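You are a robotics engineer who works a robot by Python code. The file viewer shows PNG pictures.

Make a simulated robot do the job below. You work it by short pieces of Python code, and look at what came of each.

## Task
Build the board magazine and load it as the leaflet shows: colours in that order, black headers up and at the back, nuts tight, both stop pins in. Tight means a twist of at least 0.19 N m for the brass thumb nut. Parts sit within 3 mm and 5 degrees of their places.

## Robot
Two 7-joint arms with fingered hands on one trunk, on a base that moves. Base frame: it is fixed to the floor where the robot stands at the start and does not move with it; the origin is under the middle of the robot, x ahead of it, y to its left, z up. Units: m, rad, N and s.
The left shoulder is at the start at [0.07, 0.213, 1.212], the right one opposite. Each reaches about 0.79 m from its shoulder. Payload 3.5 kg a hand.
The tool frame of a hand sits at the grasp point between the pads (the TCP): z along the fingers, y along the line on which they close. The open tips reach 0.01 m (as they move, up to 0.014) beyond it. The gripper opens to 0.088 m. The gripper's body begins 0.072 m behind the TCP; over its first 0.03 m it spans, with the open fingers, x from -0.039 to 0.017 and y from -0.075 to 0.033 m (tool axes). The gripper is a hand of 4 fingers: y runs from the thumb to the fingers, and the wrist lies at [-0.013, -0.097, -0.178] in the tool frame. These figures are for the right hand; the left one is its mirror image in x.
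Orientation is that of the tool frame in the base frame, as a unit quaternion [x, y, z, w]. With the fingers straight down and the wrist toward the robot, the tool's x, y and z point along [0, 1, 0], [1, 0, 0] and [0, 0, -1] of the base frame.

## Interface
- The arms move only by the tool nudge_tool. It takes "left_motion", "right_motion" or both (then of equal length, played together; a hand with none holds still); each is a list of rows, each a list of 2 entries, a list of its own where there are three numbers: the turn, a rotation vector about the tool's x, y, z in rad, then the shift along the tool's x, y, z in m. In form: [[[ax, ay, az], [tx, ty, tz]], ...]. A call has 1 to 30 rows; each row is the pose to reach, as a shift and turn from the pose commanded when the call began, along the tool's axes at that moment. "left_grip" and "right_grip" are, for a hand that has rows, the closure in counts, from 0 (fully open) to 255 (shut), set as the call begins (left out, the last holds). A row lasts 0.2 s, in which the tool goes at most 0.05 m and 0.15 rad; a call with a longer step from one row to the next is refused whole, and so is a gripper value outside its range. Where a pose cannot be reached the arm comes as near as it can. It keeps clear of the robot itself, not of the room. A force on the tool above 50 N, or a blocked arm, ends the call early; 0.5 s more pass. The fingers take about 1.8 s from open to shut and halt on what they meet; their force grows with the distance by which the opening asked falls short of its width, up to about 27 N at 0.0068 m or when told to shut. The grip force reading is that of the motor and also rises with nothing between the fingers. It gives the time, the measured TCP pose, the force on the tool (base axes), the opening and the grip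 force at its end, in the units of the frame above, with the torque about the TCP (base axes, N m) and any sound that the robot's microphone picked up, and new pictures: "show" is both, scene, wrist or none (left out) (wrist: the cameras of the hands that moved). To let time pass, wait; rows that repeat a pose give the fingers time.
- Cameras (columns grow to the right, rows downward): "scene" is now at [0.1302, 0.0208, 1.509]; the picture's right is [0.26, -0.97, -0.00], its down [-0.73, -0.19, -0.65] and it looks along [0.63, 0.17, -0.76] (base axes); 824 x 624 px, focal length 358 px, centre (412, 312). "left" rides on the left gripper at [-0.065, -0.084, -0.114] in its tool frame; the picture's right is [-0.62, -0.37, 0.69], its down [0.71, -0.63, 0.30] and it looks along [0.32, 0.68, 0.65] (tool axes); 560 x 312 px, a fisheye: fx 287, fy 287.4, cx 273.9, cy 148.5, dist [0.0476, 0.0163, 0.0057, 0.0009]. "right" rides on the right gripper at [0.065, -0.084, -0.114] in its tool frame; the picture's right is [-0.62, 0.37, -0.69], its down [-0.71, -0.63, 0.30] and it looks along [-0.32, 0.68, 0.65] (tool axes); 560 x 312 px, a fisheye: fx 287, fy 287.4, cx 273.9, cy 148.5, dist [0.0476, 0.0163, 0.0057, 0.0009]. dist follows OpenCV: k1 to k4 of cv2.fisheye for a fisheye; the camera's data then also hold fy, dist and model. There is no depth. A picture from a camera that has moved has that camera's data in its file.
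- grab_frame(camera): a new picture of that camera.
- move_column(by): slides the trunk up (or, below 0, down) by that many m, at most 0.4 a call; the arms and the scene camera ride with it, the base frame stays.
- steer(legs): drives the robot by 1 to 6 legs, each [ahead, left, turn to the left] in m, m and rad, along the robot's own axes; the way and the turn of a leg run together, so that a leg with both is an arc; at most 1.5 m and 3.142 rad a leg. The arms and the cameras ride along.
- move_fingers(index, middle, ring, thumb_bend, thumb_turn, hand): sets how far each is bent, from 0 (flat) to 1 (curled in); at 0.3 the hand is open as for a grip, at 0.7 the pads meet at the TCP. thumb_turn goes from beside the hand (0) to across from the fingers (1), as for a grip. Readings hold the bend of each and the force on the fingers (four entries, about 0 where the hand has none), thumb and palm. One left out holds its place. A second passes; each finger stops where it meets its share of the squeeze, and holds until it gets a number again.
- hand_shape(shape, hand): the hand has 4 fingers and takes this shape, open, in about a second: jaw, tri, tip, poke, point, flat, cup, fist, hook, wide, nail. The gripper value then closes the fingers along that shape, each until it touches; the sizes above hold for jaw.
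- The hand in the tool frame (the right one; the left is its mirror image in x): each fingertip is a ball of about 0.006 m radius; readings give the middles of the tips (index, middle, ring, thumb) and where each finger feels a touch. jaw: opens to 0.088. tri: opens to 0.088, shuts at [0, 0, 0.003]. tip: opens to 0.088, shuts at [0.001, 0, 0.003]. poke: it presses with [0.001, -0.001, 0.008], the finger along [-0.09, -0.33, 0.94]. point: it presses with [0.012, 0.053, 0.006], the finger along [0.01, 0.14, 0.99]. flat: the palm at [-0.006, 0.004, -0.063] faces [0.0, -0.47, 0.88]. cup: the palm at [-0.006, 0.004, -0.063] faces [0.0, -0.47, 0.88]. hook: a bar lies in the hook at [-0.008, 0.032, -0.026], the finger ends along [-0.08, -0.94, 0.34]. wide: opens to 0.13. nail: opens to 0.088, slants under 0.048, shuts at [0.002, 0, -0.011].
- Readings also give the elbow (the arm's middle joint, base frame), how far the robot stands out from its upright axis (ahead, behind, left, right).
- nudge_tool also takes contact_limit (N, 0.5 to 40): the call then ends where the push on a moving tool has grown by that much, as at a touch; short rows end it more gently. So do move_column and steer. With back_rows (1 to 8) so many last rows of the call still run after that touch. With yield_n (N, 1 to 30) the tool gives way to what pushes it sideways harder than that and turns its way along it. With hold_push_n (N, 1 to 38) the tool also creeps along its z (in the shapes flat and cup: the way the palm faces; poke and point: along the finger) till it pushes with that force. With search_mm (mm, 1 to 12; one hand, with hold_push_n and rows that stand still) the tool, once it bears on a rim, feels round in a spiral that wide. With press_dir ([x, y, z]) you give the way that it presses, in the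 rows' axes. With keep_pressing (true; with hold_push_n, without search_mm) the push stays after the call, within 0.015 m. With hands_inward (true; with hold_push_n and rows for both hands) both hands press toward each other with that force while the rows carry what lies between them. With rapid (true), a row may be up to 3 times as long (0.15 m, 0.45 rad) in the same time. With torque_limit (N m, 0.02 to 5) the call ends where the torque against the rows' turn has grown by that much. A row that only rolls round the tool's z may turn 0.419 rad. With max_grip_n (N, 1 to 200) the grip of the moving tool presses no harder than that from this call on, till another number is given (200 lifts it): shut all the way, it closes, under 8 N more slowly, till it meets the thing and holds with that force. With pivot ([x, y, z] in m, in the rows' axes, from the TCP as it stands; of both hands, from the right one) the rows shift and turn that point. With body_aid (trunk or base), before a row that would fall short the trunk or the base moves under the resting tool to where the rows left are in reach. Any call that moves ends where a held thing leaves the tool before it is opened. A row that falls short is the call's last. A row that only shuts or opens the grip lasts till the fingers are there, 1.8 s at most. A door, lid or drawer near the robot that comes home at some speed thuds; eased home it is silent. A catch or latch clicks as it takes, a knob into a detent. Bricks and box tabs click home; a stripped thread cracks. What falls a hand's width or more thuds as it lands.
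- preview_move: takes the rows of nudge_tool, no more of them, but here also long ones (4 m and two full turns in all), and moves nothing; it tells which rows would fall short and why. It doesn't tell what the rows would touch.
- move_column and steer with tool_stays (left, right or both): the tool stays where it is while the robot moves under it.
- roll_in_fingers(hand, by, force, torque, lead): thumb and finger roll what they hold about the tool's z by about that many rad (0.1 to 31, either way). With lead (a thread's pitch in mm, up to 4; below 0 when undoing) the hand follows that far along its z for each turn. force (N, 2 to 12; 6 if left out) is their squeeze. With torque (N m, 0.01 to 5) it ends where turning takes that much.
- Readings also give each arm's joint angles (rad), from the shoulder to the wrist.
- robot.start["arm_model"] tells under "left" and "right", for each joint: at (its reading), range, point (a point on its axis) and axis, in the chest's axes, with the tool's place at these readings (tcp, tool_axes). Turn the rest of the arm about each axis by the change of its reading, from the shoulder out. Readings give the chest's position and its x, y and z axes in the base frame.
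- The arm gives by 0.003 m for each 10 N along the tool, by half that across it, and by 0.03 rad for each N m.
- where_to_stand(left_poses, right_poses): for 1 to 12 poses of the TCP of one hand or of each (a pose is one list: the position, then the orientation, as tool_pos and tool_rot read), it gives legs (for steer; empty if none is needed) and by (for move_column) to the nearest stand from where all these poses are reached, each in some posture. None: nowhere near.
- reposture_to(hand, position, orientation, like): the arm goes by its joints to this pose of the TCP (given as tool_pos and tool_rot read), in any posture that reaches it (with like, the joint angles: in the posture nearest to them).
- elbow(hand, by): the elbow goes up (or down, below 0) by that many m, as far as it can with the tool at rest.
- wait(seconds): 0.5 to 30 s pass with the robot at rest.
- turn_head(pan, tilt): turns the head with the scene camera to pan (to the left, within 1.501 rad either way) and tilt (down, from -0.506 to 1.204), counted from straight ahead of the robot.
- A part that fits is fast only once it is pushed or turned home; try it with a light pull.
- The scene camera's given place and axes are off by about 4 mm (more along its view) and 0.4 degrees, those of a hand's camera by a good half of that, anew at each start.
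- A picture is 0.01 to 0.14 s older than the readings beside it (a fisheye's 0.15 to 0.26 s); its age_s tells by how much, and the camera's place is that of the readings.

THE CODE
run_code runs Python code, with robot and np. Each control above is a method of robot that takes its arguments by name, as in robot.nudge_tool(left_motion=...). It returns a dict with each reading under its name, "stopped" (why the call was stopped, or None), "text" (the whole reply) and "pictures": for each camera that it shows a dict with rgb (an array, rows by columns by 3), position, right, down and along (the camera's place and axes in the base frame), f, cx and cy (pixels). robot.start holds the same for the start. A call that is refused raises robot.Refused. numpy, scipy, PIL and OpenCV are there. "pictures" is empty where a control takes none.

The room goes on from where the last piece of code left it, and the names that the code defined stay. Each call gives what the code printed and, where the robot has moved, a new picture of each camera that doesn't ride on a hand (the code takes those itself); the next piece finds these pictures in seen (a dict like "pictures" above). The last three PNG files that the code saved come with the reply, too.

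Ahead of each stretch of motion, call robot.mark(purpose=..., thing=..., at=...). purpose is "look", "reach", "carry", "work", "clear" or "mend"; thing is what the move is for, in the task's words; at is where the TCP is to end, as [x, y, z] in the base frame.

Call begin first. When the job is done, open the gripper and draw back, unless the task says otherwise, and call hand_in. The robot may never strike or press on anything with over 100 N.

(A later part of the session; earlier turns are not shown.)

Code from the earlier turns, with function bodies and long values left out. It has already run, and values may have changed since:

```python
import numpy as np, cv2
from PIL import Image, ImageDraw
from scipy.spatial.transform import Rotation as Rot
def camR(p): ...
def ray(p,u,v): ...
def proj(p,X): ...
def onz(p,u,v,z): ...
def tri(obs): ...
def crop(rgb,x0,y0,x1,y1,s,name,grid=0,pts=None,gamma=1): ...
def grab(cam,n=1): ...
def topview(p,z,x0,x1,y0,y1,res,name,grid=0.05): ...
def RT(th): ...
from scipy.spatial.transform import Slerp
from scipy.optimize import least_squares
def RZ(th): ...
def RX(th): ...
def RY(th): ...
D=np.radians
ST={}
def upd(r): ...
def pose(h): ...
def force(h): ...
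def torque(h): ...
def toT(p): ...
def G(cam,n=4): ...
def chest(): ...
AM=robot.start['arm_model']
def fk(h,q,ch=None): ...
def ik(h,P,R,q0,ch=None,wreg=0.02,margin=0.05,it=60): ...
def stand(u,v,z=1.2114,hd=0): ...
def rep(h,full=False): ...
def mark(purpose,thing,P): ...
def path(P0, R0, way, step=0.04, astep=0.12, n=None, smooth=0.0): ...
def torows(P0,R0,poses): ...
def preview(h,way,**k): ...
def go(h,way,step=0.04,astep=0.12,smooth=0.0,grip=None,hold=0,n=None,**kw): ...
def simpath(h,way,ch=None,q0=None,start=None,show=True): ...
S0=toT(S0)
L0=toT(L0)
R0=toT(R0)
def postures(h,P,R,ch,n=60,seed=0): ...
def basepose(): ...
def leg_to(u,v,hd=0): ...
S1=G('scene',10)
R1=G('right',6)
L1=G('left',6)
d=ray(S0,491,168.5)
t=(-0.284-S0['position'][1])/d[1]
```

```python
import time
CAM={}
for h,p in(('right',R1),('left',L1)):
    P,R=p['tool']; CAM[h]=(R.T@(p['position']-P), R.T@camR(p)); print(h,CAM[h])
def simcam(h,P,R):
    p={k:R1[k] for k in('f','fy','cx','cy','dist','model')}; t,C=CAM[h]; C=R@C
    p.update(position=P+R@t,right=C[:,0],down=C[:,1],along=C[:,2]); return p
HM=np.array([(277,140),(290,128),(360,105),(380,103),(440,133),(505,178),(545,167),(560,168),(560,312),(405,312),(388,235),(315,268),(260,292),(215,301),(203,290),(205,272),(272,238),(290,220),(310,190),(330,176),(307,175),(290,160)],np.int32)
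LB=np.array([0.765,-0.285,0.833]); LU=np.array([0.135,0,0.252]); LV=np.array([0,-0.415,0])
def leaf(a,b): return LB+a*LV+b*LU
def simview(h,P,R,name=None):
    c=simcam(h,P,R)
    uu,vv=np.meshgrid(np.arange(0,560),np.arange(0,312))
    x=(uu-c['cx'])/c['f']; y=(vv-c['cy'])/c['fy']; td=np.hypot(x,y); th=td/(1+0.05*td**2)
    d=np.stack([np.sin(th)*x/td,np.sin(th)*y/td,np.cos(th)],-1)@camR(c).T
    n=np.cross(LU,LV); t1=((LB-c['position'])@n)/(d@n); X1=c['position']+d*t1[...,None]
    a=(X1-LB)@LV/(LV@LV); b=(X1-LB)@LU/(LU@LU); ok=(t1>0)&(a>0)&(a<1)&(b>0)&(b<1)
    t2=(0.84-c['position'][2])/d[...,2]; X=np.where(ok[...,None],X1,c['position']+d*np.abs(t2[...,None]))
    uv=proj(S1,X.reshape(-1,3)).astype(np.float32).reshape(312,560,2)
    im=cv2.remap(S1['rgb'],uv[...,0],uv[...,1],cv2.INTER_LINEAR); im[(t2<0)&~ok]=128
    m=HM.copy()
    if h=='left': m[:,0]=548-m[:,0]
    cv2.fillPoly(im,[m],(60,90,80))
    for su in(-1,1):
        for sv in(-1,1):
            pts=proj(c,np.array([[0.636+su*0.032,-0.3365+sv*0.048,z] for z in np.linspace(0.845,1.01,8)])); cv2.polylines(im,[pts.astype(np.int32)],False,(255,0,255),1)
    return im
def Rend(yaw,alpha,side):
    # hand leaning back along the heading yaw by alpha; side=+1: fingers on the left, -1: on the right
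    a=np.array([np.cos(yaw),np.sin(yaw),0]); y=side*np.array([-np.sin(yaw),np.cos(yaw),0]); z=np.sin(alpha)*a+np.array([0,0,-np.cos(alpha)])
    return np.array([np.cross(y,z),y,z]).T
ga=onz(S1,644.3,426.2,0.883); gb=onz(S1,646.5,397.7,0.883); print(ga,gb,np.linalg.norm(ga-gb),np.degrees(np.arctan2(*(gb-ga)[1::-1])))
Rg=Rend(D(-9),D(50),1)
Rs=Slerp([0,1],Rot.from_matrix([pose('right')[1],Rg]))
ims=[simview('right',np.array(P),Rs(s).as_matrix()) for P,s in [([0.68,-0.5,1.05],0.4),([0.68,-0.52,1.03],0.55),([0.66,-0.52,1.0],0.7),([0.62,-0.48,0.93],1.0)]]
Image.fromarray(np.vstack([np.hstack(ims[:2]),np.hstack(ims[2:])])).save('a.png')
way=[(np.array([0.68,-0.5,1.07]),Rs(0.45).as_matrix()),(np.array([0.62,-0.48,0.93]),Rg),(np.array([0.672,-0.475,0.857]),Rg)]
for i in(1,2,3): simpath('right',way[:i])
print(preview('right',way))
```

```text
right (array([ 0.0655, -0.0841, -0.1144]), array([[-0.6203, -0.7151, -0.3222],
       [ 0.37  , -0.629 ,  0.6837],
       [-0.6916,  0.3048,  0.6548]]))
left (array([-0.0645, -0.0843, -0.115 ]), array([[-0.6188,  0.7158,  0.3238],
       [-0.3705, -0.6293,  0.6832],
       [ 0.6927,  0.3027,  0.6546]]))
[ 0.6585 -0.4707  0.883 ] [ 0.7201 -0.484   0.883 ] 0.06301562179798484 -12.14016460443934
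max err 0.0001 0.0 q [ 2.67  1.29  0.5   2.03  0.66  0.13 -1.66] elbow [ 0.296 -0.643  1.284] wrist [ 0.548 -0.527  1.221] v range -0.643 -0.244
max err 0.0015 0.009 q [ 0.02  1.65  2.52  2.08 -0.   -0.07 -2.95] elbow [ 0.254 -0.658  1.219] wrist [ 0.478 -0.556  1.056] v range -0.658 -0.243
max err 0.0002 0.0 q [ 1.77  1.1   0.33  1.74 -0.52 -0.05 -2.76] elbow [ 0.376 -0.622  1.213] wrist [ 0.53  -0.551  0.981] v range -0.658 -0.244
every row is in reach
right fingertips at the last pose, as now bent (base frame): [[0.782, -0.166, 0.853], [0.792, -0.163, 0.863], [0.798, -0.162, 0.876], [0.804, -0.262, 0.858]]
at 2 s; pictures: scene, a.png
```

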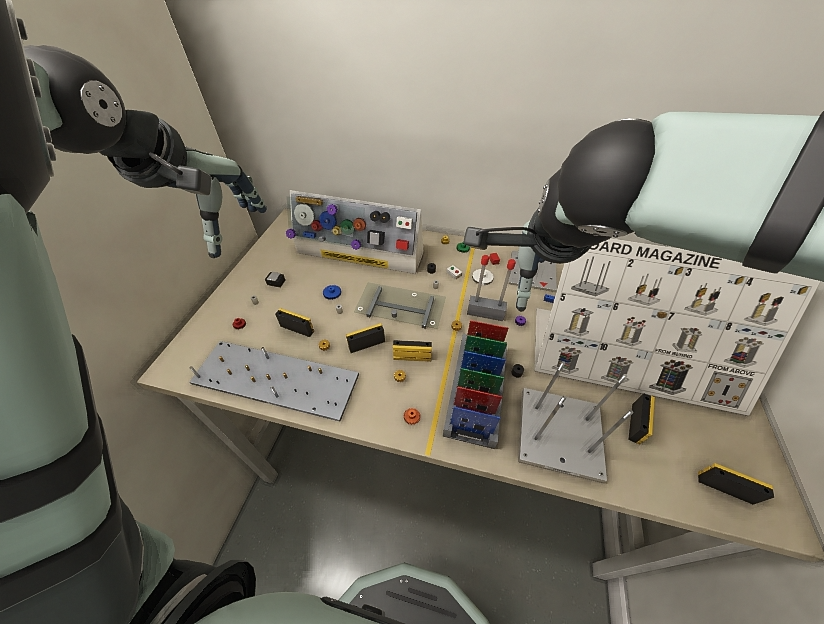

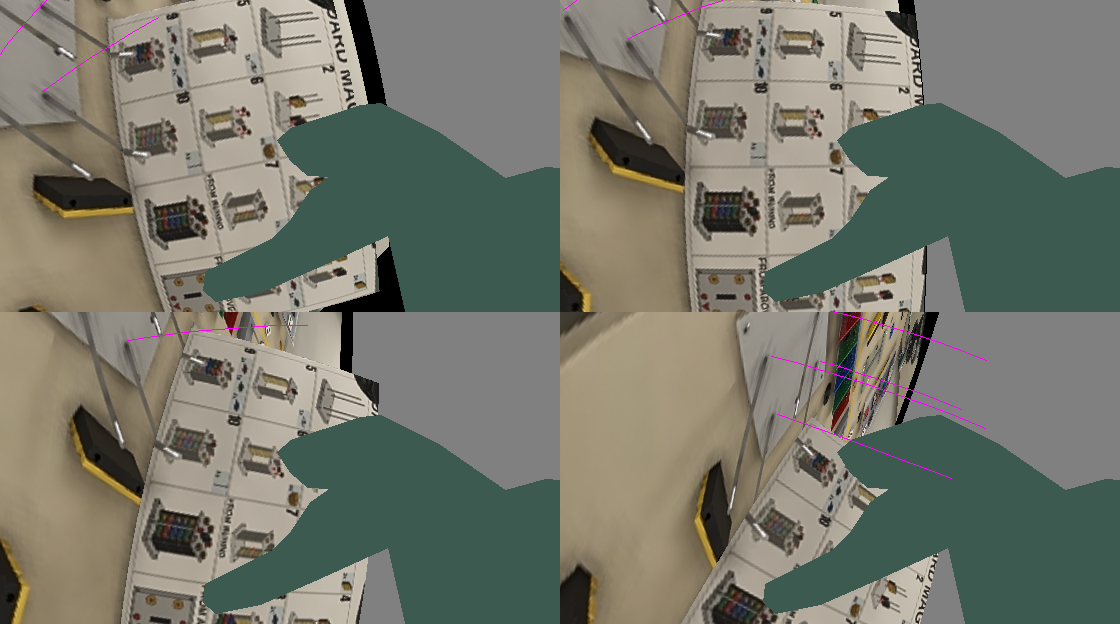

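```python
def marg(h,q):
    rg=np.array(AM[h]['range']); return np.minimum(q-rg[:,0],rg[:,1]-q).min()
def best(h,P,R,ch=None,n=24,k=2):
    o=postures(h,np.array(P,float),R,ch if ch is not None else chest(),n)
    o.sort(key=lambda a:-marg(h,a[0]))
    for q,pts in o[:k]: print('    ',q.round(2),'el',pts[3].round(2),'wr',pts[5].round(2),'m',round(marg(h,q),2))
    if not o: print('     none')
    return o
for h,side in(('right',1),('right',-1),('left',-1),('left',1)):
    for al in(45,):
        for P in([0.612,-0.29,1.05],[0.612,-0.29,0.87],[0.612,-0.383,1.05],[0.612,-0.383,0.87]):
            print(h,side,al,P); best(h,P,Rend(0,D(al),side),k=1)
```

```text
right 1 45 [0.612, -0.29, 1.05]
     [ 2.57  0.09 -0.31  2.4  -0.97  0.27 -2.19] el [ 0.42 -0.4   1.44] wr [ 0.5  -0.39  1.18] m 0.11
right 1 45 [0.612, -0.29, 0.87]
     [ 1.86  0.32 -0.08  2.1  -1.01  0.49 -2.58] el [ 0.51 -0.46  1.26] wr [ 0.5  -0.39  1.  ] m 0.42
right 1 45 [0.612, -0.383, 1.05]
     [ 2.71  0.51 -0.42  2.31 -0.73 -0.05 -2.38] el [ 0.36 -0.52  1.43] wr [ 0.5  -0.48  1.18] m 0.2
right 1 45 [0.612, -0.383, 0.87]
     [ 1.91  0.56 -0.23  2.01 -1.03  0.2  -2.65] el [ 0.47 -0.53  1.27] wr [ 0.5  -0.48  1.  ] m 0.36
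right -1 45 [0.612, -0.29, 1.05]
     [ 2.39 -0.28  0.85  2.22  1.37 -0.08  2.42] el [ 0.44 -0.26  1.4 ] wr [ 0.48 -0.19  1.17] m 0.09
right -1 45 [0.612, -0.29, 0.87]
     none
right -1 45 [0.612, -0.383, 1.05]
     [ 2.38 -0.04  0.67  2.41  1.36  0.17  2.4 ] el [ 0.45 -0.34  1.41] wr [ 0.48 -0.29  1.17] m 0.1
right -1 45 [0.612, -0.383, 0.87]
     [ 1.74 -0.25  0.37  2.03  1.37  0.45  2.64] el [ 0.52 -0.28  1.23] wr [ 0.48 -0.29  0.99] m 0.09
left -1 45 [0.612, -0.29, 1.05]
     [ 1.73  0.12  1.53  1.96  0.93  0.67 -1.73] el [0.53 0.07 1.26] wr [ 0.49 -0.19  1.18] m 0.52
left -1 45 [0.612, -0.29, 0.87]
     [ 1.37  0.11  1.12  1.76  0.16  0.84 -2.35] el [0.52 0.07 1.14] wr [ 0.49 -0.19  1.  ] m 0.51
left -1 45 [0.612, -0.383, 1.05]
     [ 1.7  -0.18  1.56  1.61  0.91  0.66 -1.79] el [ 0.52 -0.02  1.25] wr [ 0.5  -0.29  1.18] m 0.22
left -1 45 [0.612, -0.383, 0.87]
     [ 0.54 -0.16  1.95  1.44 -0.02  0.91  2.65] el [ 0.39 -0.01  0.97] wr [ 0.5  -0.29  1.  ] m 0.24
left 1 45 [0.612, -0.29, 1.05]
     none
left 1 45 [0.612, -0.29, 0.87]
     none
left 1 45 [0.612, -0.383, 1.05]
     none
left 1 45 [0.612, -0.383, 0.87]
     none
at 2 s; pictures: none, as the robot has not moved
```

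```python
crop(S1['rgb'],265,295,445,395,8,'a.png',grid=10,gamma=0.6)
crop(L1['rgb'],330,60,520,240,7,'b.png',grid=10,gamma=0.6)
crop(R1['rgb'],0,30,160,170,8,'c.png',grid=10,gamma=0.6)
```

```text
at 2 s; pictures: a.png, b.png, c.png
```

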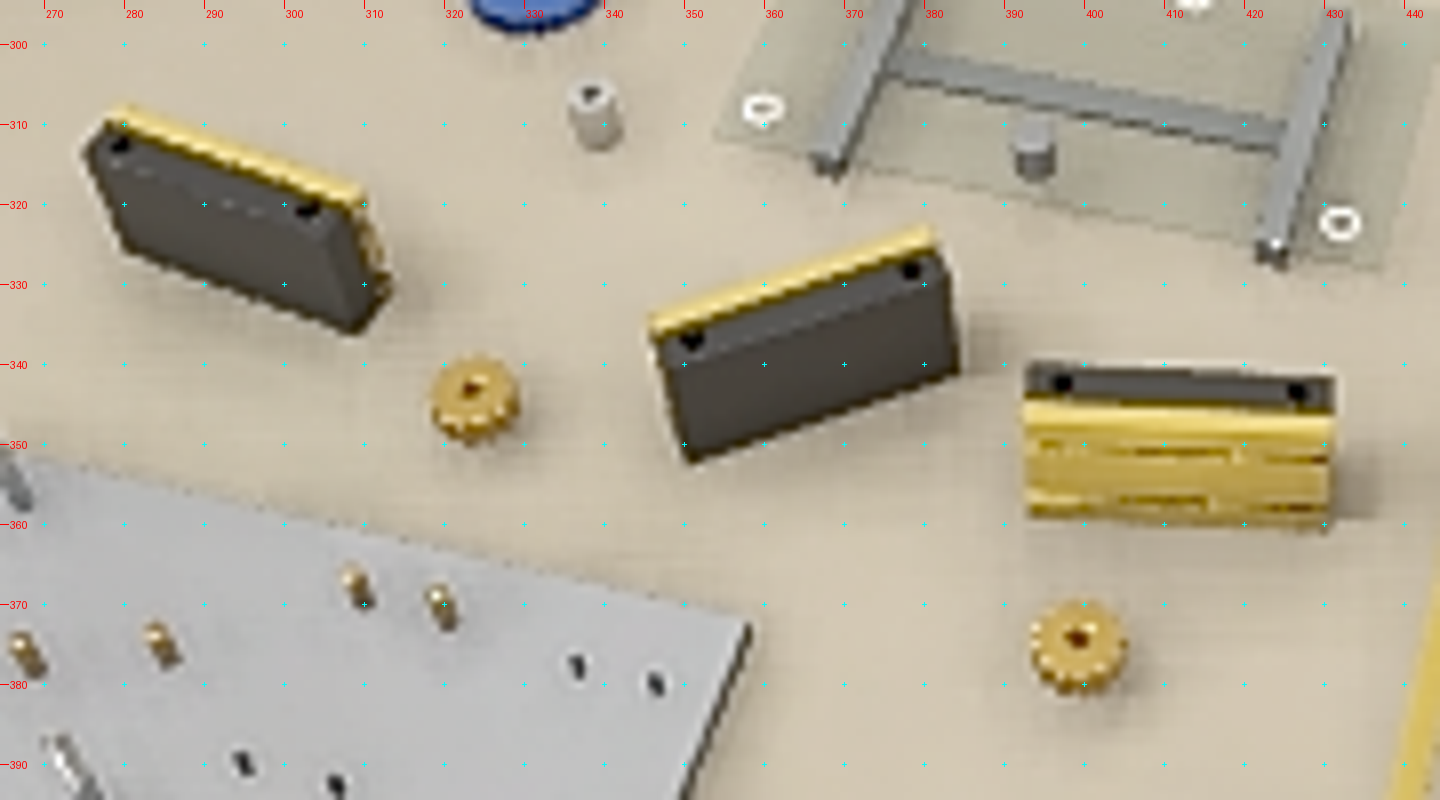

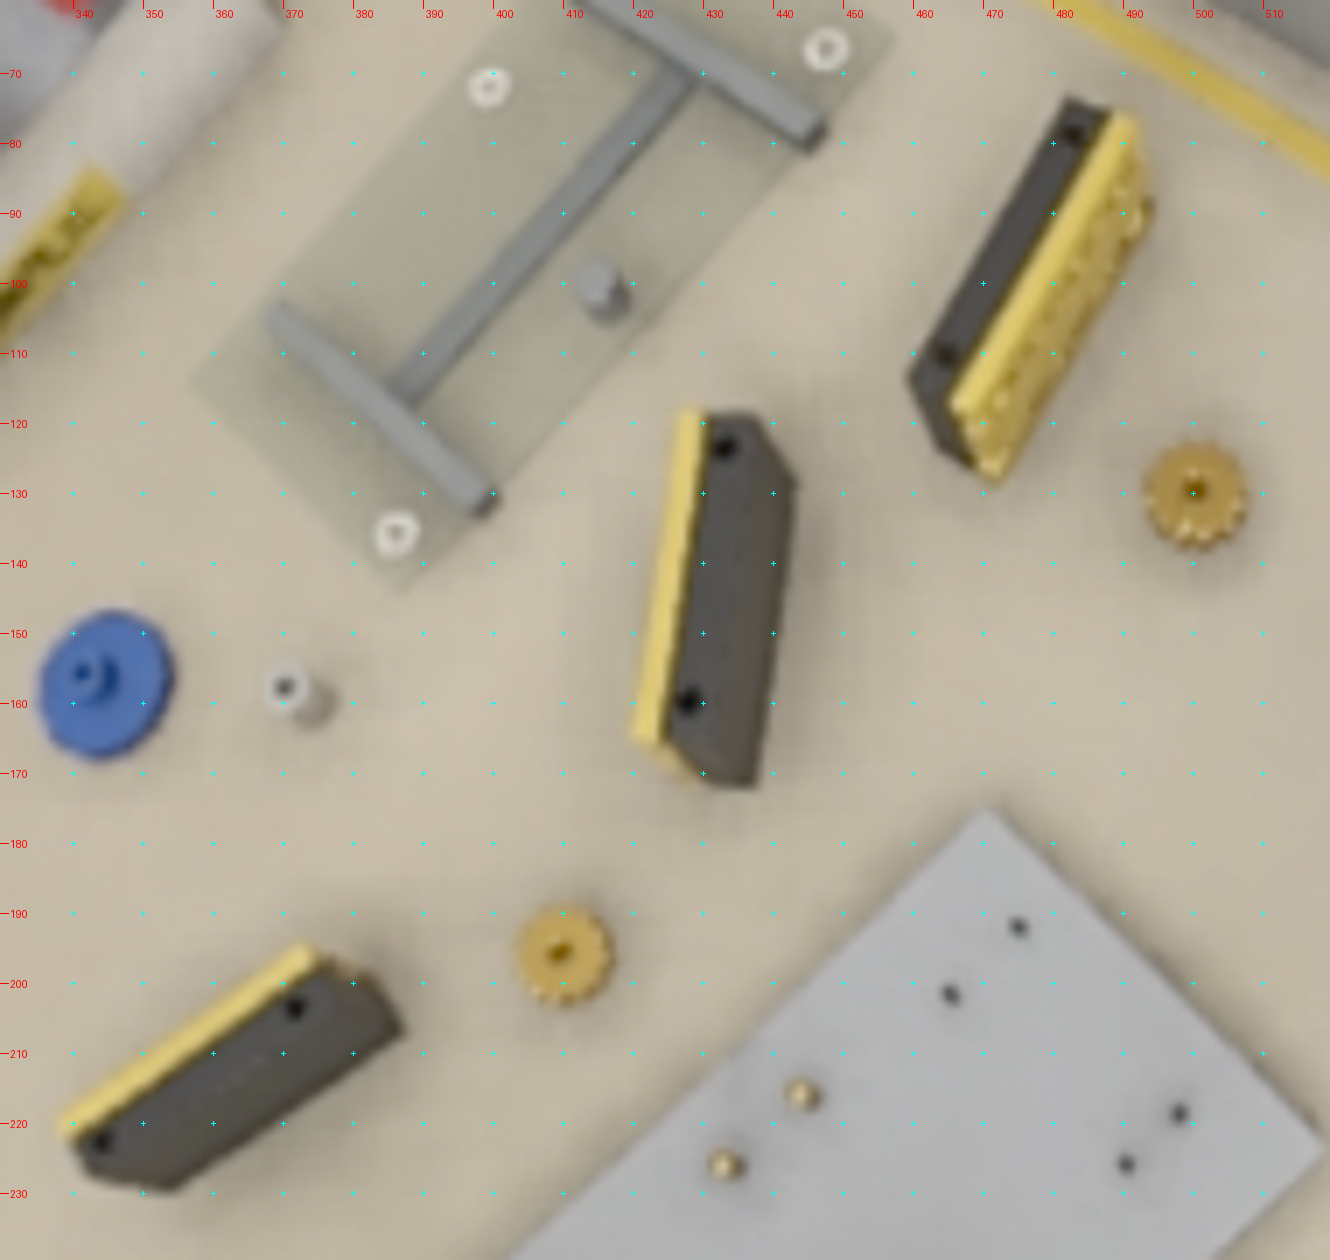

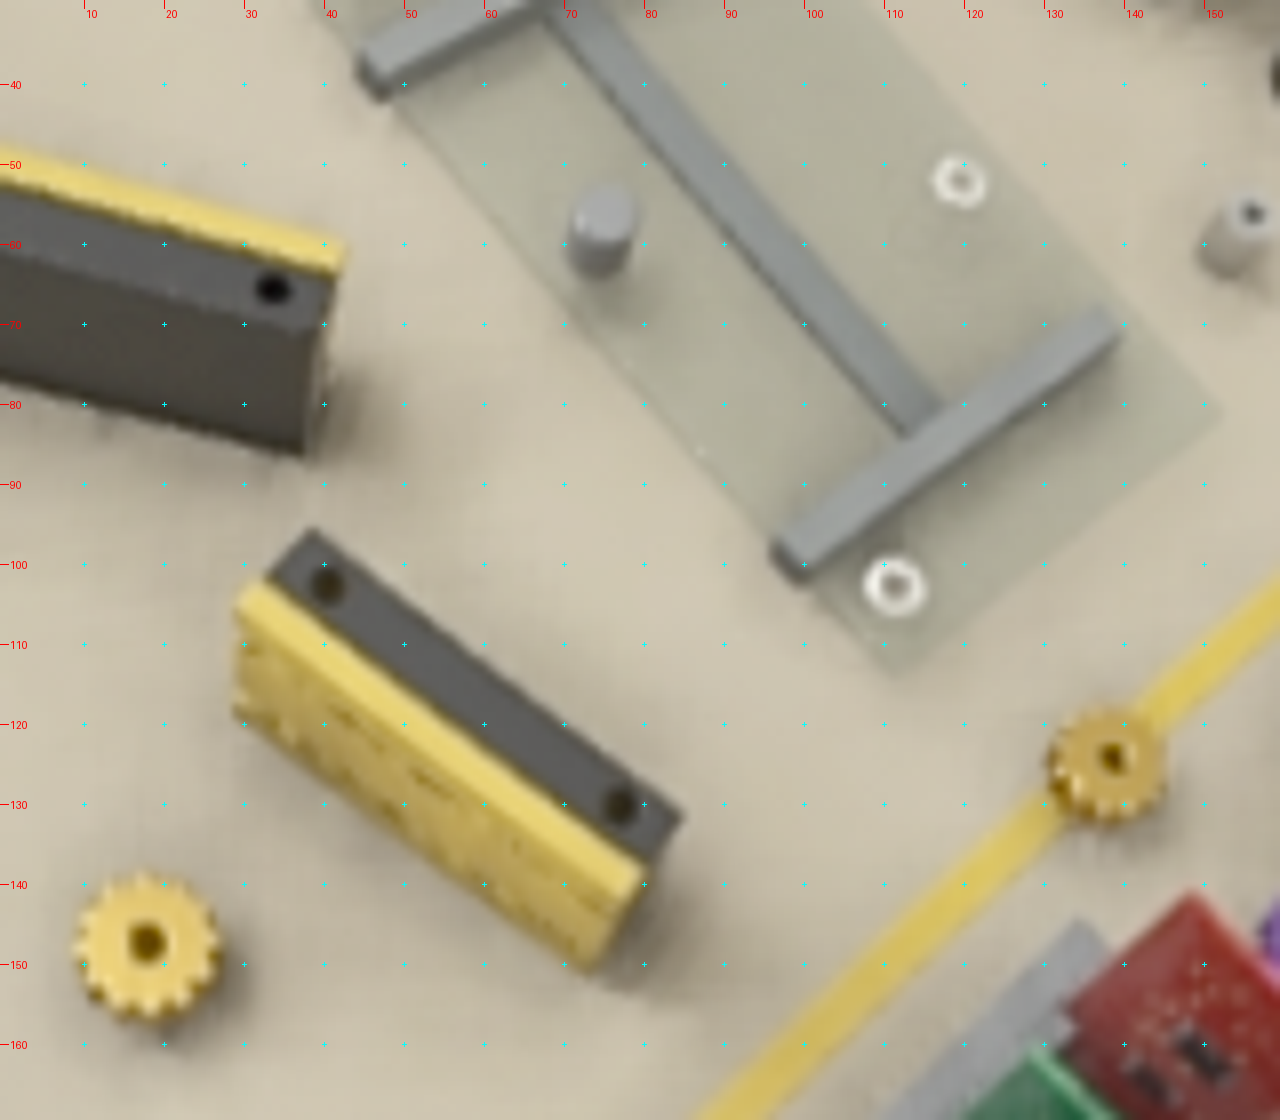

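```python
h3 = r'''
from scipy import ndimage as ndi
def gray(p): return p['rgb'].astype(float).mean(2)
def blob(p,u,v,r=2.5,dark=True,ch=None):
    g=gray(p) if ch is None else p['rgb'].astype(float)@np.array(ch)
    if not dark: g=-g
    for _ in range(4):
        xs=np.arange(-r,r+1e-6,0.25); X,Y=np.meshgrid(xs,xs); m=X**2+Y**2<=r*r
        a=ndi.map_coordinates(g,[v+Y,u+X],order=1)
        ring=a[m&(X**2+Y**2>(0.75*r)**2)]; lo=a[m].min(); hi=np.percentile(ring,30)
        w=np.clip((lo+0.6*(hi-lo))-a,0,None)*m
        if w.sum()<=0: break
        u+=(w*X).sum()/w.sum(); v+=(w*Y).sum()/w.sum()
    return u,v
PIC={}; OBS={}; COR={'scene':np.zeros(6),'left':np.zeros(6),'right':np.zeros(6)}; PCOR={}; PTS={}
def cor(p,c=None,e=None):
    c=COR[p['cam']] if c is None else c
    C=camR(p); q=dict(p); C2=C@Rot.from_rotvec(c[3:]).as_matrix(); pos=p['position']+C@c[:3]
    if e is not None: C2=Rot.from_rotvec(e[3:]).as_matrix()@C2; pos=pos+e[:3]
    q.update(position=pos,right=C2[:,0],down=C2[:,1],along=C2[:,2]); return q
def C(name): return cor(PIC[name],e=PCOR.get(name))
def add(pt,pic,u,v,r=0,dark=True,s=0.3,ch=None):
    if r: u,v=blob(PIC[pic],u,v,r,dark,ch)
    OBS.setdefault(pt,{})[pic]=(u,v,s)
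CONS=[]
def ba(verbose=True,sp=0.0004,sr=0.001):
    pts=[k for k in OBS if len(OBS[k])>=2]; pics=sorted({q for k in pts for q in OBS[k]}); cams=['scene','left','right']
    x0=np.concatenate([COR[c] for c in cams]+[PCOR.get(q,np.zeros(6)) for q in pics]+[PTS[k] if k in PTS else tri([(C(q),*o[:2]) for q,o in OBS[k].items()])[0] for k in pts])
    idx={q:[(i,OBS[k][q]) for i,k in enumerate(pts) if q in OBS[k]] for q in pics}
    def un(x): return x[:18].reshape(3,6),x[18:18+6*len(pics)].reshape(-1,6),x[18+6*len(pics):].reshape(-1,3)
    def f(x):
        cc,ee,X=un(x); r=[cc[0]/[.004,.004,.006,.006,.006,.006],cc[1]/[.002,.002,.003,.004,.004,.004],cc[2]/[.002,.002,.003,.004,.004,.004],(ee/[sp,sp,sp,sr,sr,sr]).ravel()]
        for j,q in enumerate(pics):
            pc=cor(PIC[q],cc[cams.index(PIC[q]['cam'])],ee[j]); ii=[a[0] for a in idx[q]]; o=np.array([a[1] for a in idx[q]])
            r.append(((proj(pc,X[ii])-o[:,:2])/o[:,2:]).ravel())
        Pd=dict(zip(pts,X))
        for c in CONS:
            try: r.append(np.atleast_1d(c(Pd)))
            except KeyError: pass
        return np.concatenate(r)
    s=least_squares(f,x0,loss='soft_l1',f_scale=2.0,x_scale=0.001,max_nfev=30)
    cc,ee,X=un(s.x)
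    for i,c in enumerate(cams): COR[c]=cc[i].copy()
    for j,q in enumerate(pics): PCOR[q]=ee[j].copy()
    for k,x in zip(pts,X): PTS[k]=x.copy()
    if verbose:
        for c in cams: print(c,(COR[c][:3]*1000).round(1),np.degrees(COR[c][3:]).round(2))
        for q in pics: print(' ',q,(PCOR[q][:3]*1000).round(1),np.degrees(PCOR[q][3:]).round(2))
        for k in pts:
            if verbose is True or any(k.startswith(v) for v in verbose):
                print(k,PTS[k].round(4),{q:round(float(np.linalg.norm(proj(C(q),PTS[k])-o[:2])),1) for q,o in OBS[k].items()})
'''
open('h3.py','w').write(h3); exec(h3)
for n,p,c in(('S0',S0,'scene'),('L0',L0,'left'),('R0',R0,'right'),('S1',S1,'scene'),('L1',L1,'left'),('R1',R1,'right')): p['cam']=c; PIC[n]=p
T={
'g1a':dict(S0=(371,295.5),L0=(382.5,114.5),S1=(397.3,342.2),L1=(464.8,110),R1=(40.4,102.6)),
'g1b':dict(S0=(396.7,290),L0=(390,84),S1=(426.5,343.3),L1=(483,78.7),R1=(77,130.2),R0=(99.5,32.8)),
'g2a':dict(S0=(328.3,301.2),L0=(363.2,164),S1=(351,337),L1=(428,159.7)),
'g2b':dict(S0=(350,288.5),L0=(359.3,133.5),S1=(378.2,328.2),L1=(433,123.3),R1=(33.6,65.5)),
'g3a':dict(S0=(251,299),S1=(279.5,312.5),L1=(344,222.6)),
'g3b':dict(S0=(277.3,300.2),S1=(302.8,320.5),L1=(371.6,203.4),L0=(326.7,216.7)),
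'n1':dict(S0=(413.6,271.5),L0=(370,63.2),R0=(142,27.2),R1=(138.5,124)),
'n2':dict(S0=(381.2,321.3),L0=(417.6,120),S1=(399,374.2),L1=(500.3,129.4),R1=(17.7,147.3)),
'n3':dict(S0=(302.6,315.7),L0=(358.6,201.2),S1=(323.3,343),L1=(409.5,195.6)),
'ph1':dict(S0=(327,338.7),L0=(406.3,189.2),S1=(336.5,377.7),L1=(465.4,201.5)),
'ph2':dict(S0=(336.7,338.5),L0=(411.8,178.3),S1=(346.4,380),L1=(475,192)),
'sp':dict(S0=(303.6,282.7),L0=(317.7,180.6),S1=(338.2,306.2),L1=(370.2,157.7)),
'g4a':dict(S0=(577,303),S1=(644.3,426.2)),'g4b':dict(S0=(572.3,283.6),S1=(646.5,397.7)),
'g5a':dict(S0=(633.5,316.7),S1=(721.5,472.2)),'g5b':dict(S0=(662,319),S1=(766,490)),
'hF':dict(S0=(528.5,343.7),S1=(562,459.6),R0=(201.7,201.5)),
'sFL':dict(S0=(501.5,348.5),S1=(525,454.4),L0=(513.5,12.5),R0=(168.4,190.8)),
'sBL':dict(S0=(488,306),S1=(527.6,392),L0=(452.5,6.5),R0=(190,127),R1=(163.5,261.5)),
'sFR':dict(S0=(558.2,344.2),S1=(601,473.3),R0=(230.8,218)),
}
for k,d in T.items():
    for q,uv in d.items(): add(k,q,*uv,r=2.2,s=0.3)
for q,uv in dict(S0=(392.7,275.2),L0=(363,85),R0=(116,14.2),S1=(432,322.3),L1=(447.5,66.5),R1=(111.3,102.8)).items(): add('ring1',q,*uv,s=0.4)
for q,uv in dict(S0=(324,279.7),L0=(326.4,158),S1=(359.8,308),L1=(386.1,135.6)).items(): add('ring2',q,*uv,s=0.4)
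for g in '12345':
    CONS.append(lambda P,g=g:[(np.linalg.norm(P['g%sa'%g]-P['g%sb'%g])-0.064)/0.001,(P['g%sa'%g][2]-P['g1a'][2])/0.0005,(P['g%sb'%g][2]-P['g1a'][2])/0.0005])
CONS.append(lambda P:[(P['n2'][2]-P['n1'][2])/.0005,(P['n3'][2]-P['n1'][2])/.0005])
ba()
```

```text
scene [3.  3.1 6.5] [ 0.21  0.31 -0.07]
left [-0.3 -0.7  0.7] [ 0.13 -0.03  0.07]
right [ 0.2 -0.4 -1.6] [ 0.13  0.04 -0.04]
  L0 [ 0.1 -0.1  0.2] [-0.02 -0.03 -0.01]
  L1 [-0.1  0.1 -0.2] [ 0.01  0.03 -0.  ]
  R0 [-0. -0.  0.] [-0.  0. -0.]
  R1 [0. 0. 0.] [ 0.   -0.01  0.01]
  S0 [-0.1  0.   0.1] [-0.    0.01 -0.01]
  S1 [ 0.1 -0.  -0.1] [ 0.   -0.02  0.  ]
g1a [0.7389 0.0092 0.8698] {'S0': 0.1, 'L0': 0.0, 'S1': 0.1, 'L1': 0.1, 'R1': 0.1}
g1b [ 0.7515 -0.0536  0.8697] {'S0': 0.2, 'L0': 0.1, 'S1': 0.1, 'L1': 0.2, 'R1': 0.2, 'R0': 0.1}
g2a [0.728  0.1118 0.8698] {'S0': 0.2, 'L0': 0.1, 'S1': 0.1, 'L1': 0.1}
g2b [0.7667 0.061  0.8699] {'S0': 0.1, 'L0': 0.2, 'S1': 0.2, 'L1': 0.1, 'R1': 0.1}
g3a [0.7537 0.2976 0.8698] {'S0': 0.0, 'S1': 0.1, 'L1': 0.1}
g3b [0.7441 0.234  0.8698] {'S0': 0.0, 'S1': 0.2, 'L1': 0.2, 'L0': 0.2}
n1 [ 0.8498 -0.1054  0.8367] {'S0': 0.2, 'L0': 0.1, 'R0': 0.1, 'R1': 0.1}
n2 [ 0.6821 -0.0104  0.8366] {'S0': 0.2, 'L0': 0.1, 'S1': 0.1, 'L1': 0.1, 'R1': 0.1}
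n3 [0.7177 0.179  0.8368] {'S0': 0.1, 'L0': 0.1, 'S1': 0.1, 'L1': 0.2}
ph1 [0.6417 0.1158 0.8356] {'S0': 0.1, 'L0': 0.1, 'S1': 0.1, 'L1': 0.1}
ph2 [0.6418 0.0938 0.8354] {'S0': 0.1, 'L0': 0.1, 'S1': 0.1, 'L1': 0.1}
sp [0.8289 0.1864 0.8419] {'S0': 0.1, 'L0': 0.1, 'S1': 0.1, 'L1': 0.1}
g4a [ 0.6684 -0.4812  0.8698] {'S0': 0.1, 'S1': 0.1}
g4b [ 0.7307 -0.4956  0.8698] {'S0': 0.2, 'S1': 0.1}
g5a [ 0.6146 -0.5945  0.8699] {'S0': 0.2, 'S1': 0.1}
g5b [ 0.6016 -0.6568  0.8697] {'S0': 0.1, 'S1': 0.0}
hF [ 0.5842 -0.3434  0.8375] {'S0': 0.2, 'S1': 0.5, 'R0': 0.3}
sFL [ 0.5764 -0.2785  0.8374] {'S0': 0.1, 'S1': 0.1, 'L0': 0.1, 'R0': 0.2}
sBL [ 0.7058 -0.2779  0.8387] {'S0': 0.0, 'S1': 0.1, 'L0': 0.2, 'R0': 0.1, 'R1': 0.1}
sFR [ 0.5761 -0.4104  0.8379] {'S0': 0.3, 'S1': 0.3, 'R0': 0.2}
ring1 [ 0.8385 -0.0486  0.8387] {'S0': 0.2, 'L0': 0.1, 'R0': 0.1, 'S1': 0.1, 'L1': 0.3, 'R1': 0.1}
ring2 [0.8389 0.1343 0.8386] {'S0': 0.2, 'L0': 0.1, 'S1': 0.1, 'L1': 0.2}
at 2 s; pictures: none, as the robot has not moved
```

```python
CONS.clear()
sp=lambda P,g: np.linalg.norm(P['g%sa'%g]-P['g%sb'%g])
for g in '12345':
    CONS.append(lambda P,g=g:[(sp(P,g)-sp(P,'1'))/0.0003,(P['g%sa'%g][2]-P['g1a'][2])/0.0003,(P['g%sb'%g][2]-P['g1a'][2])/0.0003])
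CONS.append(lambda P:[(P['n2'][2]-P['n1'][2])/.0003,(P['n3'][2]-P['n1'][2])/.0003])
ba(verbose=['g','n','s','h']); print(sp(PTS,'1'))
# block outline from the near views
c=C('R1')
for uv in [(38.3,95.5),(84.8,131.5),(32.5,101.5),(80.3,138.5),(28.7,104.5),(77.3,142)]: print(onz(c,*uv,PTS['g1a'][2]))
print(tri([(C('S1'),350.5,352.5),(C('L1'),437.8,172),(C('S0'),330.2,317.5)]))
print(tri([(C('S1'),384.3,341),(C('L1'),443.2,128.5),(C('S0'),357,300.5),(C('R1'),37.5,86.3)]))
```

```text
scene [2.6 3.  6.4] [ 0.2   0.34 -0.08]
left [-0.2 -0.7  0.7] [ 0.14 -0.02  0.05]
right [ 0.2 -0.4 -1.7] [ 0.13  0.05 -0.06]
  L0 [ 0.1 -0.1  0.2] [-0.02 -0.04 -0.01]
  L1 [-0.1  0.1 -0.2] [ 0.01  0.04 -0.  ]
  R0 [-0. -0.  0.] [-0. -0. -0.]
  R1 [ 0.  0. -0.] [ 0.   -0.    0.01]
  S0 [-0.1  0.   0.1] [-0.    0.01 -0.01]
  S1 [ 0.1 -0.  -0.1] [-0.   -0.02  0.01]
g1a [0.7389 0.0091 0.8698] {'S0': 0.1, 'L0': 0.0, 'S1': 0.1, 'L1': 0.1, 'R1': 0.2}
g1b [ 0.7515 -0.0537  0.8697] {'S0': 0.2, 'L0': 0.1, 'S1': 0.1, 'L1': 0.2, 'R1': 0.2, 'R0': 0.1}
g2a [0.728  0.1117 0.8698] {'S0': 0.2, 'L0': 0.1, 'S1': 0.1, 'L1': 0.1}
g2b [0.7667 0.0608 0.8698] {'S0': 0.1, 'L0': 0.2, 'S1': 0.2, 'L1': 0.1, 'R1': 0.1}
g3a [0.7535 0.2973 0.8698] {'S0': 0.0, 'S1': 0.0, 'L1': 0.2}
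g3b [0.7441 0.2339 0.8698] {'S0': 0.1, 'S1': 0.2, 'L1': 0.2, 'L0': 0.3}
n1 [ 0.8499 -0.1056  0.8366] {'S0': 0.2, 'L0': 0.1, 'R0': 0.1, 'R1': 0.1}
n2 [ 0.6821 -0.0105  0.8366] {'S0': 0.2, 'L0': 0.1, 'S1': 0.1, 'L1': 0.1, 'R1': 0.1}
n3 [0.7177 0.1789 0.8367] {'S0': 0.1, 'L0': 0.1, 'S1': 0.1, 'L1': 0.2}
sp [0.8289 0.1862 0.8417] {'S0': 0.1, 'L0': 0.1, 'S1': 0.1, 'L1': 0.1}
g4a [ 0.6686 -0.4816  0.8698] {'S0': 0.1, 'S1': 0.1}
g4b [ 0.7309 -0.4959  0.8698] {'S0': 0.2, 'S1': 0.1}
g5a [ 0.6147 -0.5948  0.8698] {'S0': 0.2, 'S1': 0.2}
g5b [ 0.6018 -0.6575  0.8697] {'S0': 0.1, 'S1': 0.1}
hF [ 0.5842 -0.3436  0.8376] {'S0': 0.2, 'S1': 0.5, 'R0': 0.3}
sFL [ 0.5764 -0.2787  0.8375] {'S0': 0.1, 'S1': 0.1, 'L0': 0.1, 'R0': 0.2}
sBL [ 0.7058 -0.2781  0.8387] {'S0': 0.0, 'S1': 0.1, 'L0': 0.2, 'R0': 0.1, 'R1': 0.1}
sFR [ 0.5762 -0.4107  0.8379] {'S0': 0.3, 'S1': 0.3, 'R0': 0.2}
0.06400274466752255
[0.7433 0.0196 0.8698]
[ 0.7589 -0.0621  0.8698]
[0.7314 0.0174 0.8698]
[ 0.7469 -0.0654  0.8698]
[0.7246 0.0171 0.8698]
[ 0.7402 -0.0662  0.8698]
(array([0.7161, 0.1142, 0.8254]), [array([0.1, 0.1]), array([0., 0.]), array([-0.1, -0. ])])
(array([0.7675, 0.0493, 0.8243]), [array([ 0.2, -0.1]), array([-0. , -0.4]), array([-0.3,  0.2]), array([-0.3,  0.1])])
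at 2 s; pictures: none, as the robot has not moved
```

```python
h4 = r'''
ZT=0.825
def seg(a,b,r,n=None,r2=None):
    a=np.array(a,float); b=np.array(b,float); n=n or max(2,int(np.linalg.norm(b-a)/(0.7*r))+1)
    return [np.r_[a+(b-a)*t,r+((r2 or r)-r)*t] for t in np.linspace(0,1,n)]
def handballs(h,w=0.088,wrist=True):
    f=w/0.088; B=[]
    for xt,xk in((0.005,0.009),(-0.009,-0.010),(-0.023,-0.029)):
        k=(xk,0.02,-0.068); pip=((xt+xk)/2,0.033+0.018*f,-0.032-0.006*f); tip=(xt,w/2+0.006,0.003)
        B+=seg(k,pip,0.0105,r2=0.009)+seg(pip,tip,0.009,r2=0.0065)
    m=(0,-0.034-0.011*f,-0.047)
    B+=seg((0,-0.04,-0.092),m,0.018,r2=0.011)+seg(m,(0,-w/2-0.006,0.002),0.009,r2=0.0065)
    for x in(-0.025,-0.011,0.004): B+=seg((x,0.012,-0.077),(x,-0.035,-0.108),0.014)
    if wrist:
        B+=seg((-0.013,-0.066,-0.137),(-0.013,-0.097,-0.178),0.038,r2=0.048)
        B+=seg((0.02,-0.075,-0.13),(0.06,-0.09,-0.125),0.013)+[np.array([0.067,-0.09,-0.12,0.022])]
    B=np.array(B)
    if h=='left': B[:,0]*=-1
    return B
def armballs(pts): return np.array(seg(pts[1],pts[3],0.055)+seg(pts[3],pts[4],0.05)+seg(pts[4],pts[5],0.048))
def world(B,P,R): return np.c_[B[:,:3]@R.T+P,B[:,3]]
OBJ={}
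def box(c,half,R=np.eye(3)): return ('box',np.array(c,float),np.array(half,float),R)
def rod(u,v,z0,z1,r): return ('rod',np.array([u,v]),z0,z1,r)
def dist(o,W):
    if o[0]=='box':
        q=np.abs((W[:,:3]-o[1])@o[3])-o[2]; return np.linalg.norm(np.maximum(q,0),axis=1)+np.minimum(q.max(1),0)-W[:,3]
    q=np.c_[np.linalg.norm(W[:,:2]-o[1],axis=1)-o[4],np.abs(W[:,2]-(o[2]+o[3])/2)-(o[3]-o[2])/2]
    return np.linalg.norm(np.maximum(q,0),axis=1)+np.minimum(q.max(1),0)-W[:,3]
def check(h,way,w=0.088,skip=(),start=None,q0=None,ch=None,held=None,lim=0.03,smooth=0,arm=True):
    P0,R0=start if start is not None else pose(h); q=np.array(ST[h+'_joint angles'] if q0 is None else q0); res={}; B=handballs(h,w); me=0; mm=9
    if held is not None: B=np.vstack([B,held])
    ps=path(P0,R0,way,0.01,0.04,smooth=smooth*4)
    for i,(P,R) in enumerate(ps):
        W=world(B,P,R)
        if arm:
            q,ep,er,pts=ik(h,P,R,q,ch); me=max(me,ep+0.2*er); W=np.vstack([W,armballs(pts)])
        for k,o in OBJ.items():
            if k in skip: continue
            d=dist(o,W); j=d.argmin()
            if d[j]<res.get(k,(lim,))[0]: res[k]=(round(float(d[j]),4),round((i+1)/len(ps),2),B[j,:3].round(3).tolist() if j<len(B) else 'arm')
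    print('ik err',round(me,4),'q',q.round(2)); 
    for k,v in sorted(res.items(),key=lambda a:a[1][0]): print('   ',k,v)
    return q
def drawballs(p,W,im,x0=0,y0=0,s=1):
    d=ImageDraw.Draw(im)
    for b in W:
        uv=proj(p,b[:3]); c=(b[:3]-p['position'])@camR(p); r=p['f']*b[3]/(np.linalg.norm(c) if p.get('model') else c[2])*s
        X=(uv[0]-x0+.5)*s; Y=(uv[1]-y0+.5)*s; d.ellipse([X-r,Y-r,X+r,Y+r],outline=(255,0,255))
def snap(name,cam,n=4):
    PIC[name]=G(cam,n); return C(name)
'''
open('h4.py','w').write(h4); exec(h4)
MC=np.array([0.641,-0.3445]); ZB=0.837
OBJ['table']=box([0.865,-0.1,ZT-0.015],[0.335,0.65,0.015])
OBJ['wallR']=box([0.5,-0.855,1],[2,0.1,1]); OBJ['wallB']=box([1.31,0,1],[0.1,2,1]); OBJ['wallL']=box([0.5,0.67,1],[2,0.1,1])
OBJ['base']=box([*MC,ZB-0.006],[0.075,0.075,0.006])
for n,su,sv in(('FL',-1,1),('FR',-1,-1),('BL',1,1),('BR',1,-1)): OBJ['rod'+n]=rod(MC[0]+su*0.032,MC[1]+sv*0.048,ZB,1.003,0.0028)
def blockbox(a,b,ys):
    a=np.array(a); b=np.array(b); yaw=np.arctan2(*(b-a)[1::-1]); R=RZ(yaw); c=(a+b)/2+R[:,1]*0.0035*ys; c[2]=ZT+0.0225
    return box(c,[0.042,0.0095,0.0225],R)
for g,ys in(('1',-1),('2',1),('3',1),('4',-1),('5',1)): OBJ['g'+g]=blockbox(PTS['g%sa'%g],PTS['g%sb'%g],ys)
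c=C('S1')
print(onz(c,535,370.5,ZT),onz(c,748.5,415,ZT))
d=ray(c,820,281.5); t=(-0.715-c['position'][1])/d[1]; TR=c['position']+t*d; print(TR)
LB=onz(c,535,370.5,ZT); LV=onz(c,748.5,415,ZT)-LB; LU=TR-LB-LV; print(LU)
ex=LU/np.linalg.norm(LU); OBJ['leaflet']=box(LB+LV/2+LU/2,[np.linalg.norm(LU)/2,0.212,0.003],np.array([ex,[0,1,0],np.cross(ex,[0,1,0])]).T)
for n,a,b in [('blueTL',(439.7,322.5),(477.5,45)),('blueTR',(477.3,320.5),(490,6)),('redTL',(427.5,259.5),(377,31.5)),('redTR',(459,257.5),(391.7,1)),('pinL',(424,248.5),(349.2,41.5)),('pinR',(444,247.5),(358.8,22.5)),('pinLtop',(425.3,204.5),(315,7))]:
    print(n,*tri([(C('S0'),*a),(C('L0'),*b)]))
print(tri([(C('S0'),512.5,263.5),(C('S1'),562,362.3),(C('R0'),250.5,109)]),tri([(C('S0'),568.7,282.5),(C('S1'),630.8,411.5),(C('R0'),291.5,176.7)]))
im=crop(S1['rgb'],0,0,824,400,2,None)
for h in('left','right'):
    drawballs(c,world(handballs(h),*pose(h)),im,0,0,2); drawballs(c,armballs(fk(h,ST[h+'_joint angles'])[2])[-7:],im,0,0,2)
im.save('a.png')
im=crop(R1['rgb'],0,0,560,312,2,None); drawballs(C('R1'),world(handballs('right',wrist=False),*pose('right')),im,0,0,2); im.save('b.png')
```

```text
[ 0.772  -0.2946  0.825 ] [ 0.7722 -0.7146  0.825 ]
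[ 0.911  -0.715   1.0678]
[ 0.1389 -0.0004  0.2428]
blueTL [ 0.5914 -0.1333  0.9289] [array([-0.1,  0.2]), array([-0.1, -0.3])]
blueTR [ 0.592  -0.2133  0.9271] [array([ 0.1, -0.2]), array([0.2, 0.3])]
redTL [ 0.7904 -0.1333  0.9294] [array([ 0. , -0.1]), array([0.1, 0.1])]
redTR [ 0.7885 -0.2102  0.9307] [array([-0. ,  0.1]), array([-0., -0.])]
pinL [ 0.9155 -0.1418  0.8618] [array([ 0. , -0.1]), array([0.1, 0.1])]
pinR [ 0.9135 -0.198   0.8629] [array([ 0. , -0.1]), array([0.1, 0.1])]
pinLtop [ 0.9142 -0.1404  1.0008] [array([-0. ,  0.4]), array([-0.4, -0.3])]
(array([ 0.6714, -0.2932,  1.0074]), [array([-0. ,  0.1]), array([0. , 0.1]), array([ 0.1, -0.2])]) (array([ 0.6114, -0.3926,  1.0019]), [array([0.2, 0. ]), array([-0.2, -0.2]), array([-0. ,  0.1])])
at 2 s; pictures: a.png, b.png
```

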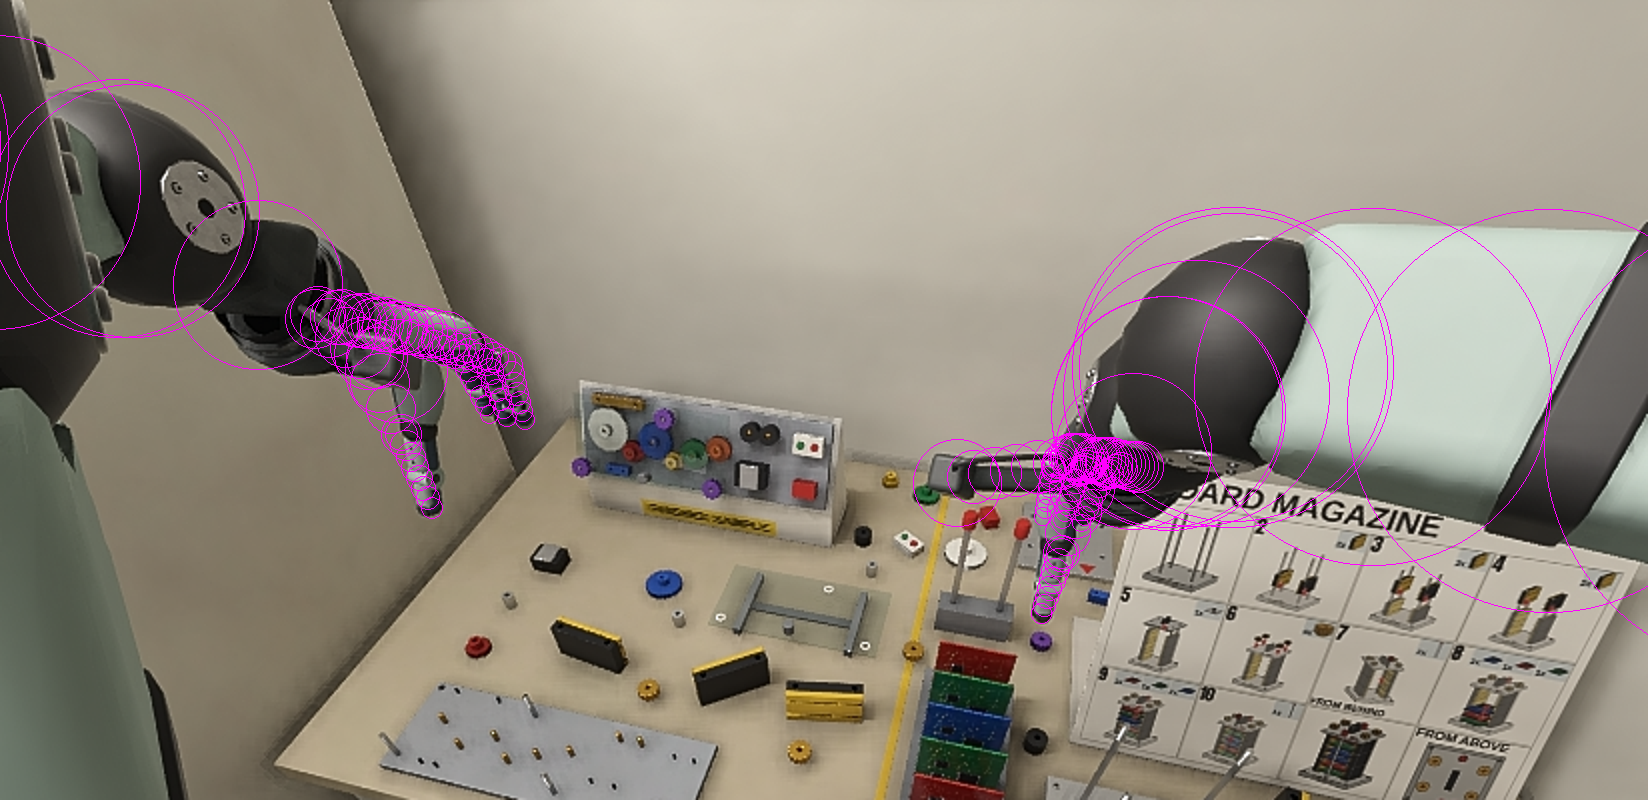

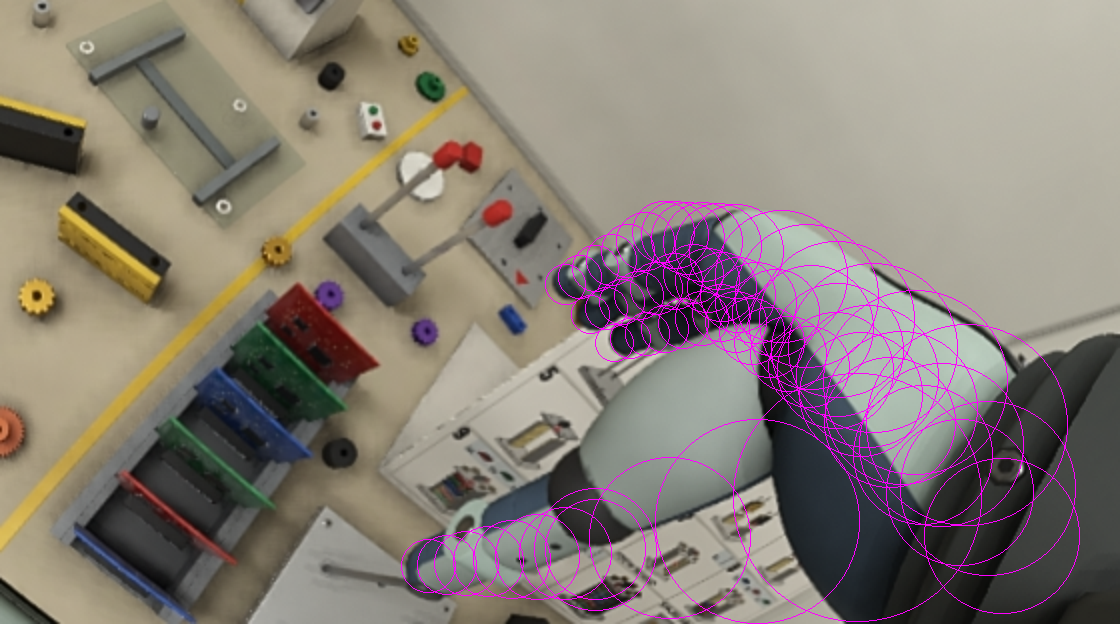

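```python
h4=h4.replace("m=(0,-0.034-0.011*f,-0.047)","m=(0.003,-0.026-0.010*f,-0.045)").replace("seg((0,-0.04,-0.092),m,0.018,r2=0.011)","seg((0.003,-0.027,-0.085),m,0.017,r2=0.011)")
_o=dict(OBJ); exec(h4); OBJ.update(_o); open('h4.py','w').write(h4)
OBJ['rack']=box([0.69,-0.172,ZT+0.012],[0.12,0.048,0.012])
for i in range(6): OBJ['board%d'%i]=box([0.591+0.04*i,-0.1725,0.88],[0.002,0.04,0.05])
OBJ['pinblock']=box([0.915,-0.17,0.844],[0.014,0.042,0.019])
OBJ['pinL']=rod(0.915,-0.142,0.86,1.005,0.007); OBJ['pinR']=rod(0.914,-0.198,0.86,1.005,0.007)
AL=D(47)
def slantgrip(a,b,ys,d=0.003):
    a=np.array(a); b=np.array(b); yaw=np.arctan2(*(b-a)[1::-1]); R=RZ(yaw)
    P=a+R[:,0]*d+R[:,1]*0.0035*ys; P[2]=a[2]-0.0205
    return P,Rend(yaw,AL,1)
Pg,Rg=slantgrip(PTS['g4a'],PTS['g4b'],-1); print(Pg)
Rs=Slerp([0,1],Rot.from_matrix([pose('right')[1],Rg]))
W1=(np.array([0.675,-0.50,1.05]),Rs(0.5).as_matrix())
W0=(np.array([0.68,-0.40,1.11]),Rs(0.32).as_matrix())
W2=(Pg-0.05*Rg[:,2]+[0,0,0.02],Rg)
q=check('right',[W0,W1])
q=check('right',[W2,(Pg,Rg)],w=0.05,start=W1,q0=q)
Rm=Rend(0,AL,1); PL=np.array([0.609+0.003,-0.2965-0.0035,ZB+0.0245])
q=check('right',[(Pg+[-0.01,0,0.17],Rg),(PL+[0,0,0.18],Rm),(PL,Rm)],w=0.019,start=(Pg,Rg),q0=q,skip=['g4'])
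Image.fromarray(np.hstack([simview('right',*W1),simview('right',*W2)])).save('a.png')
```

```text
[ 0.6707 -0.4857  0.8493]
ik err 0.0 q [ 2.64  1.33  0.49  2.05  0.62  0.15 -1.74]
ik err 0.0001 q [ 1.75  1.13  0.39  1.73 -0.44 -0.02 -2.72]
    table (0.0121, 1.0, [0.005, 0.031, 0.003])
    g4 (0.0143, 1.0, [0.001, -0.031, -0.018])
    base (0.0246, 1.0, [0.006, 0.039, -0.023])
    rodFR (0.0253, 0.73, [0.007, 0.043, -0.035])
ik err 0.0002 q [ 1.65  0.9   0.5   2.11 -0.46  0.34 -2.89]
    rodFL (0.0028, 0.75, [0.005, 0.016, 0.003])
    base (0.0123, 1.0, [0.005, 0.016, 0.003])
    table (0.022, 0.02, [0.005, 0.016, 0.003])
    rodBR (0.0272, 0.44, [0.005, 0.016, 0.003])
    rodFR (0.028, 0.45, [0.006, 0.023, -0.009])
at 2 s; pictures: a.png
```

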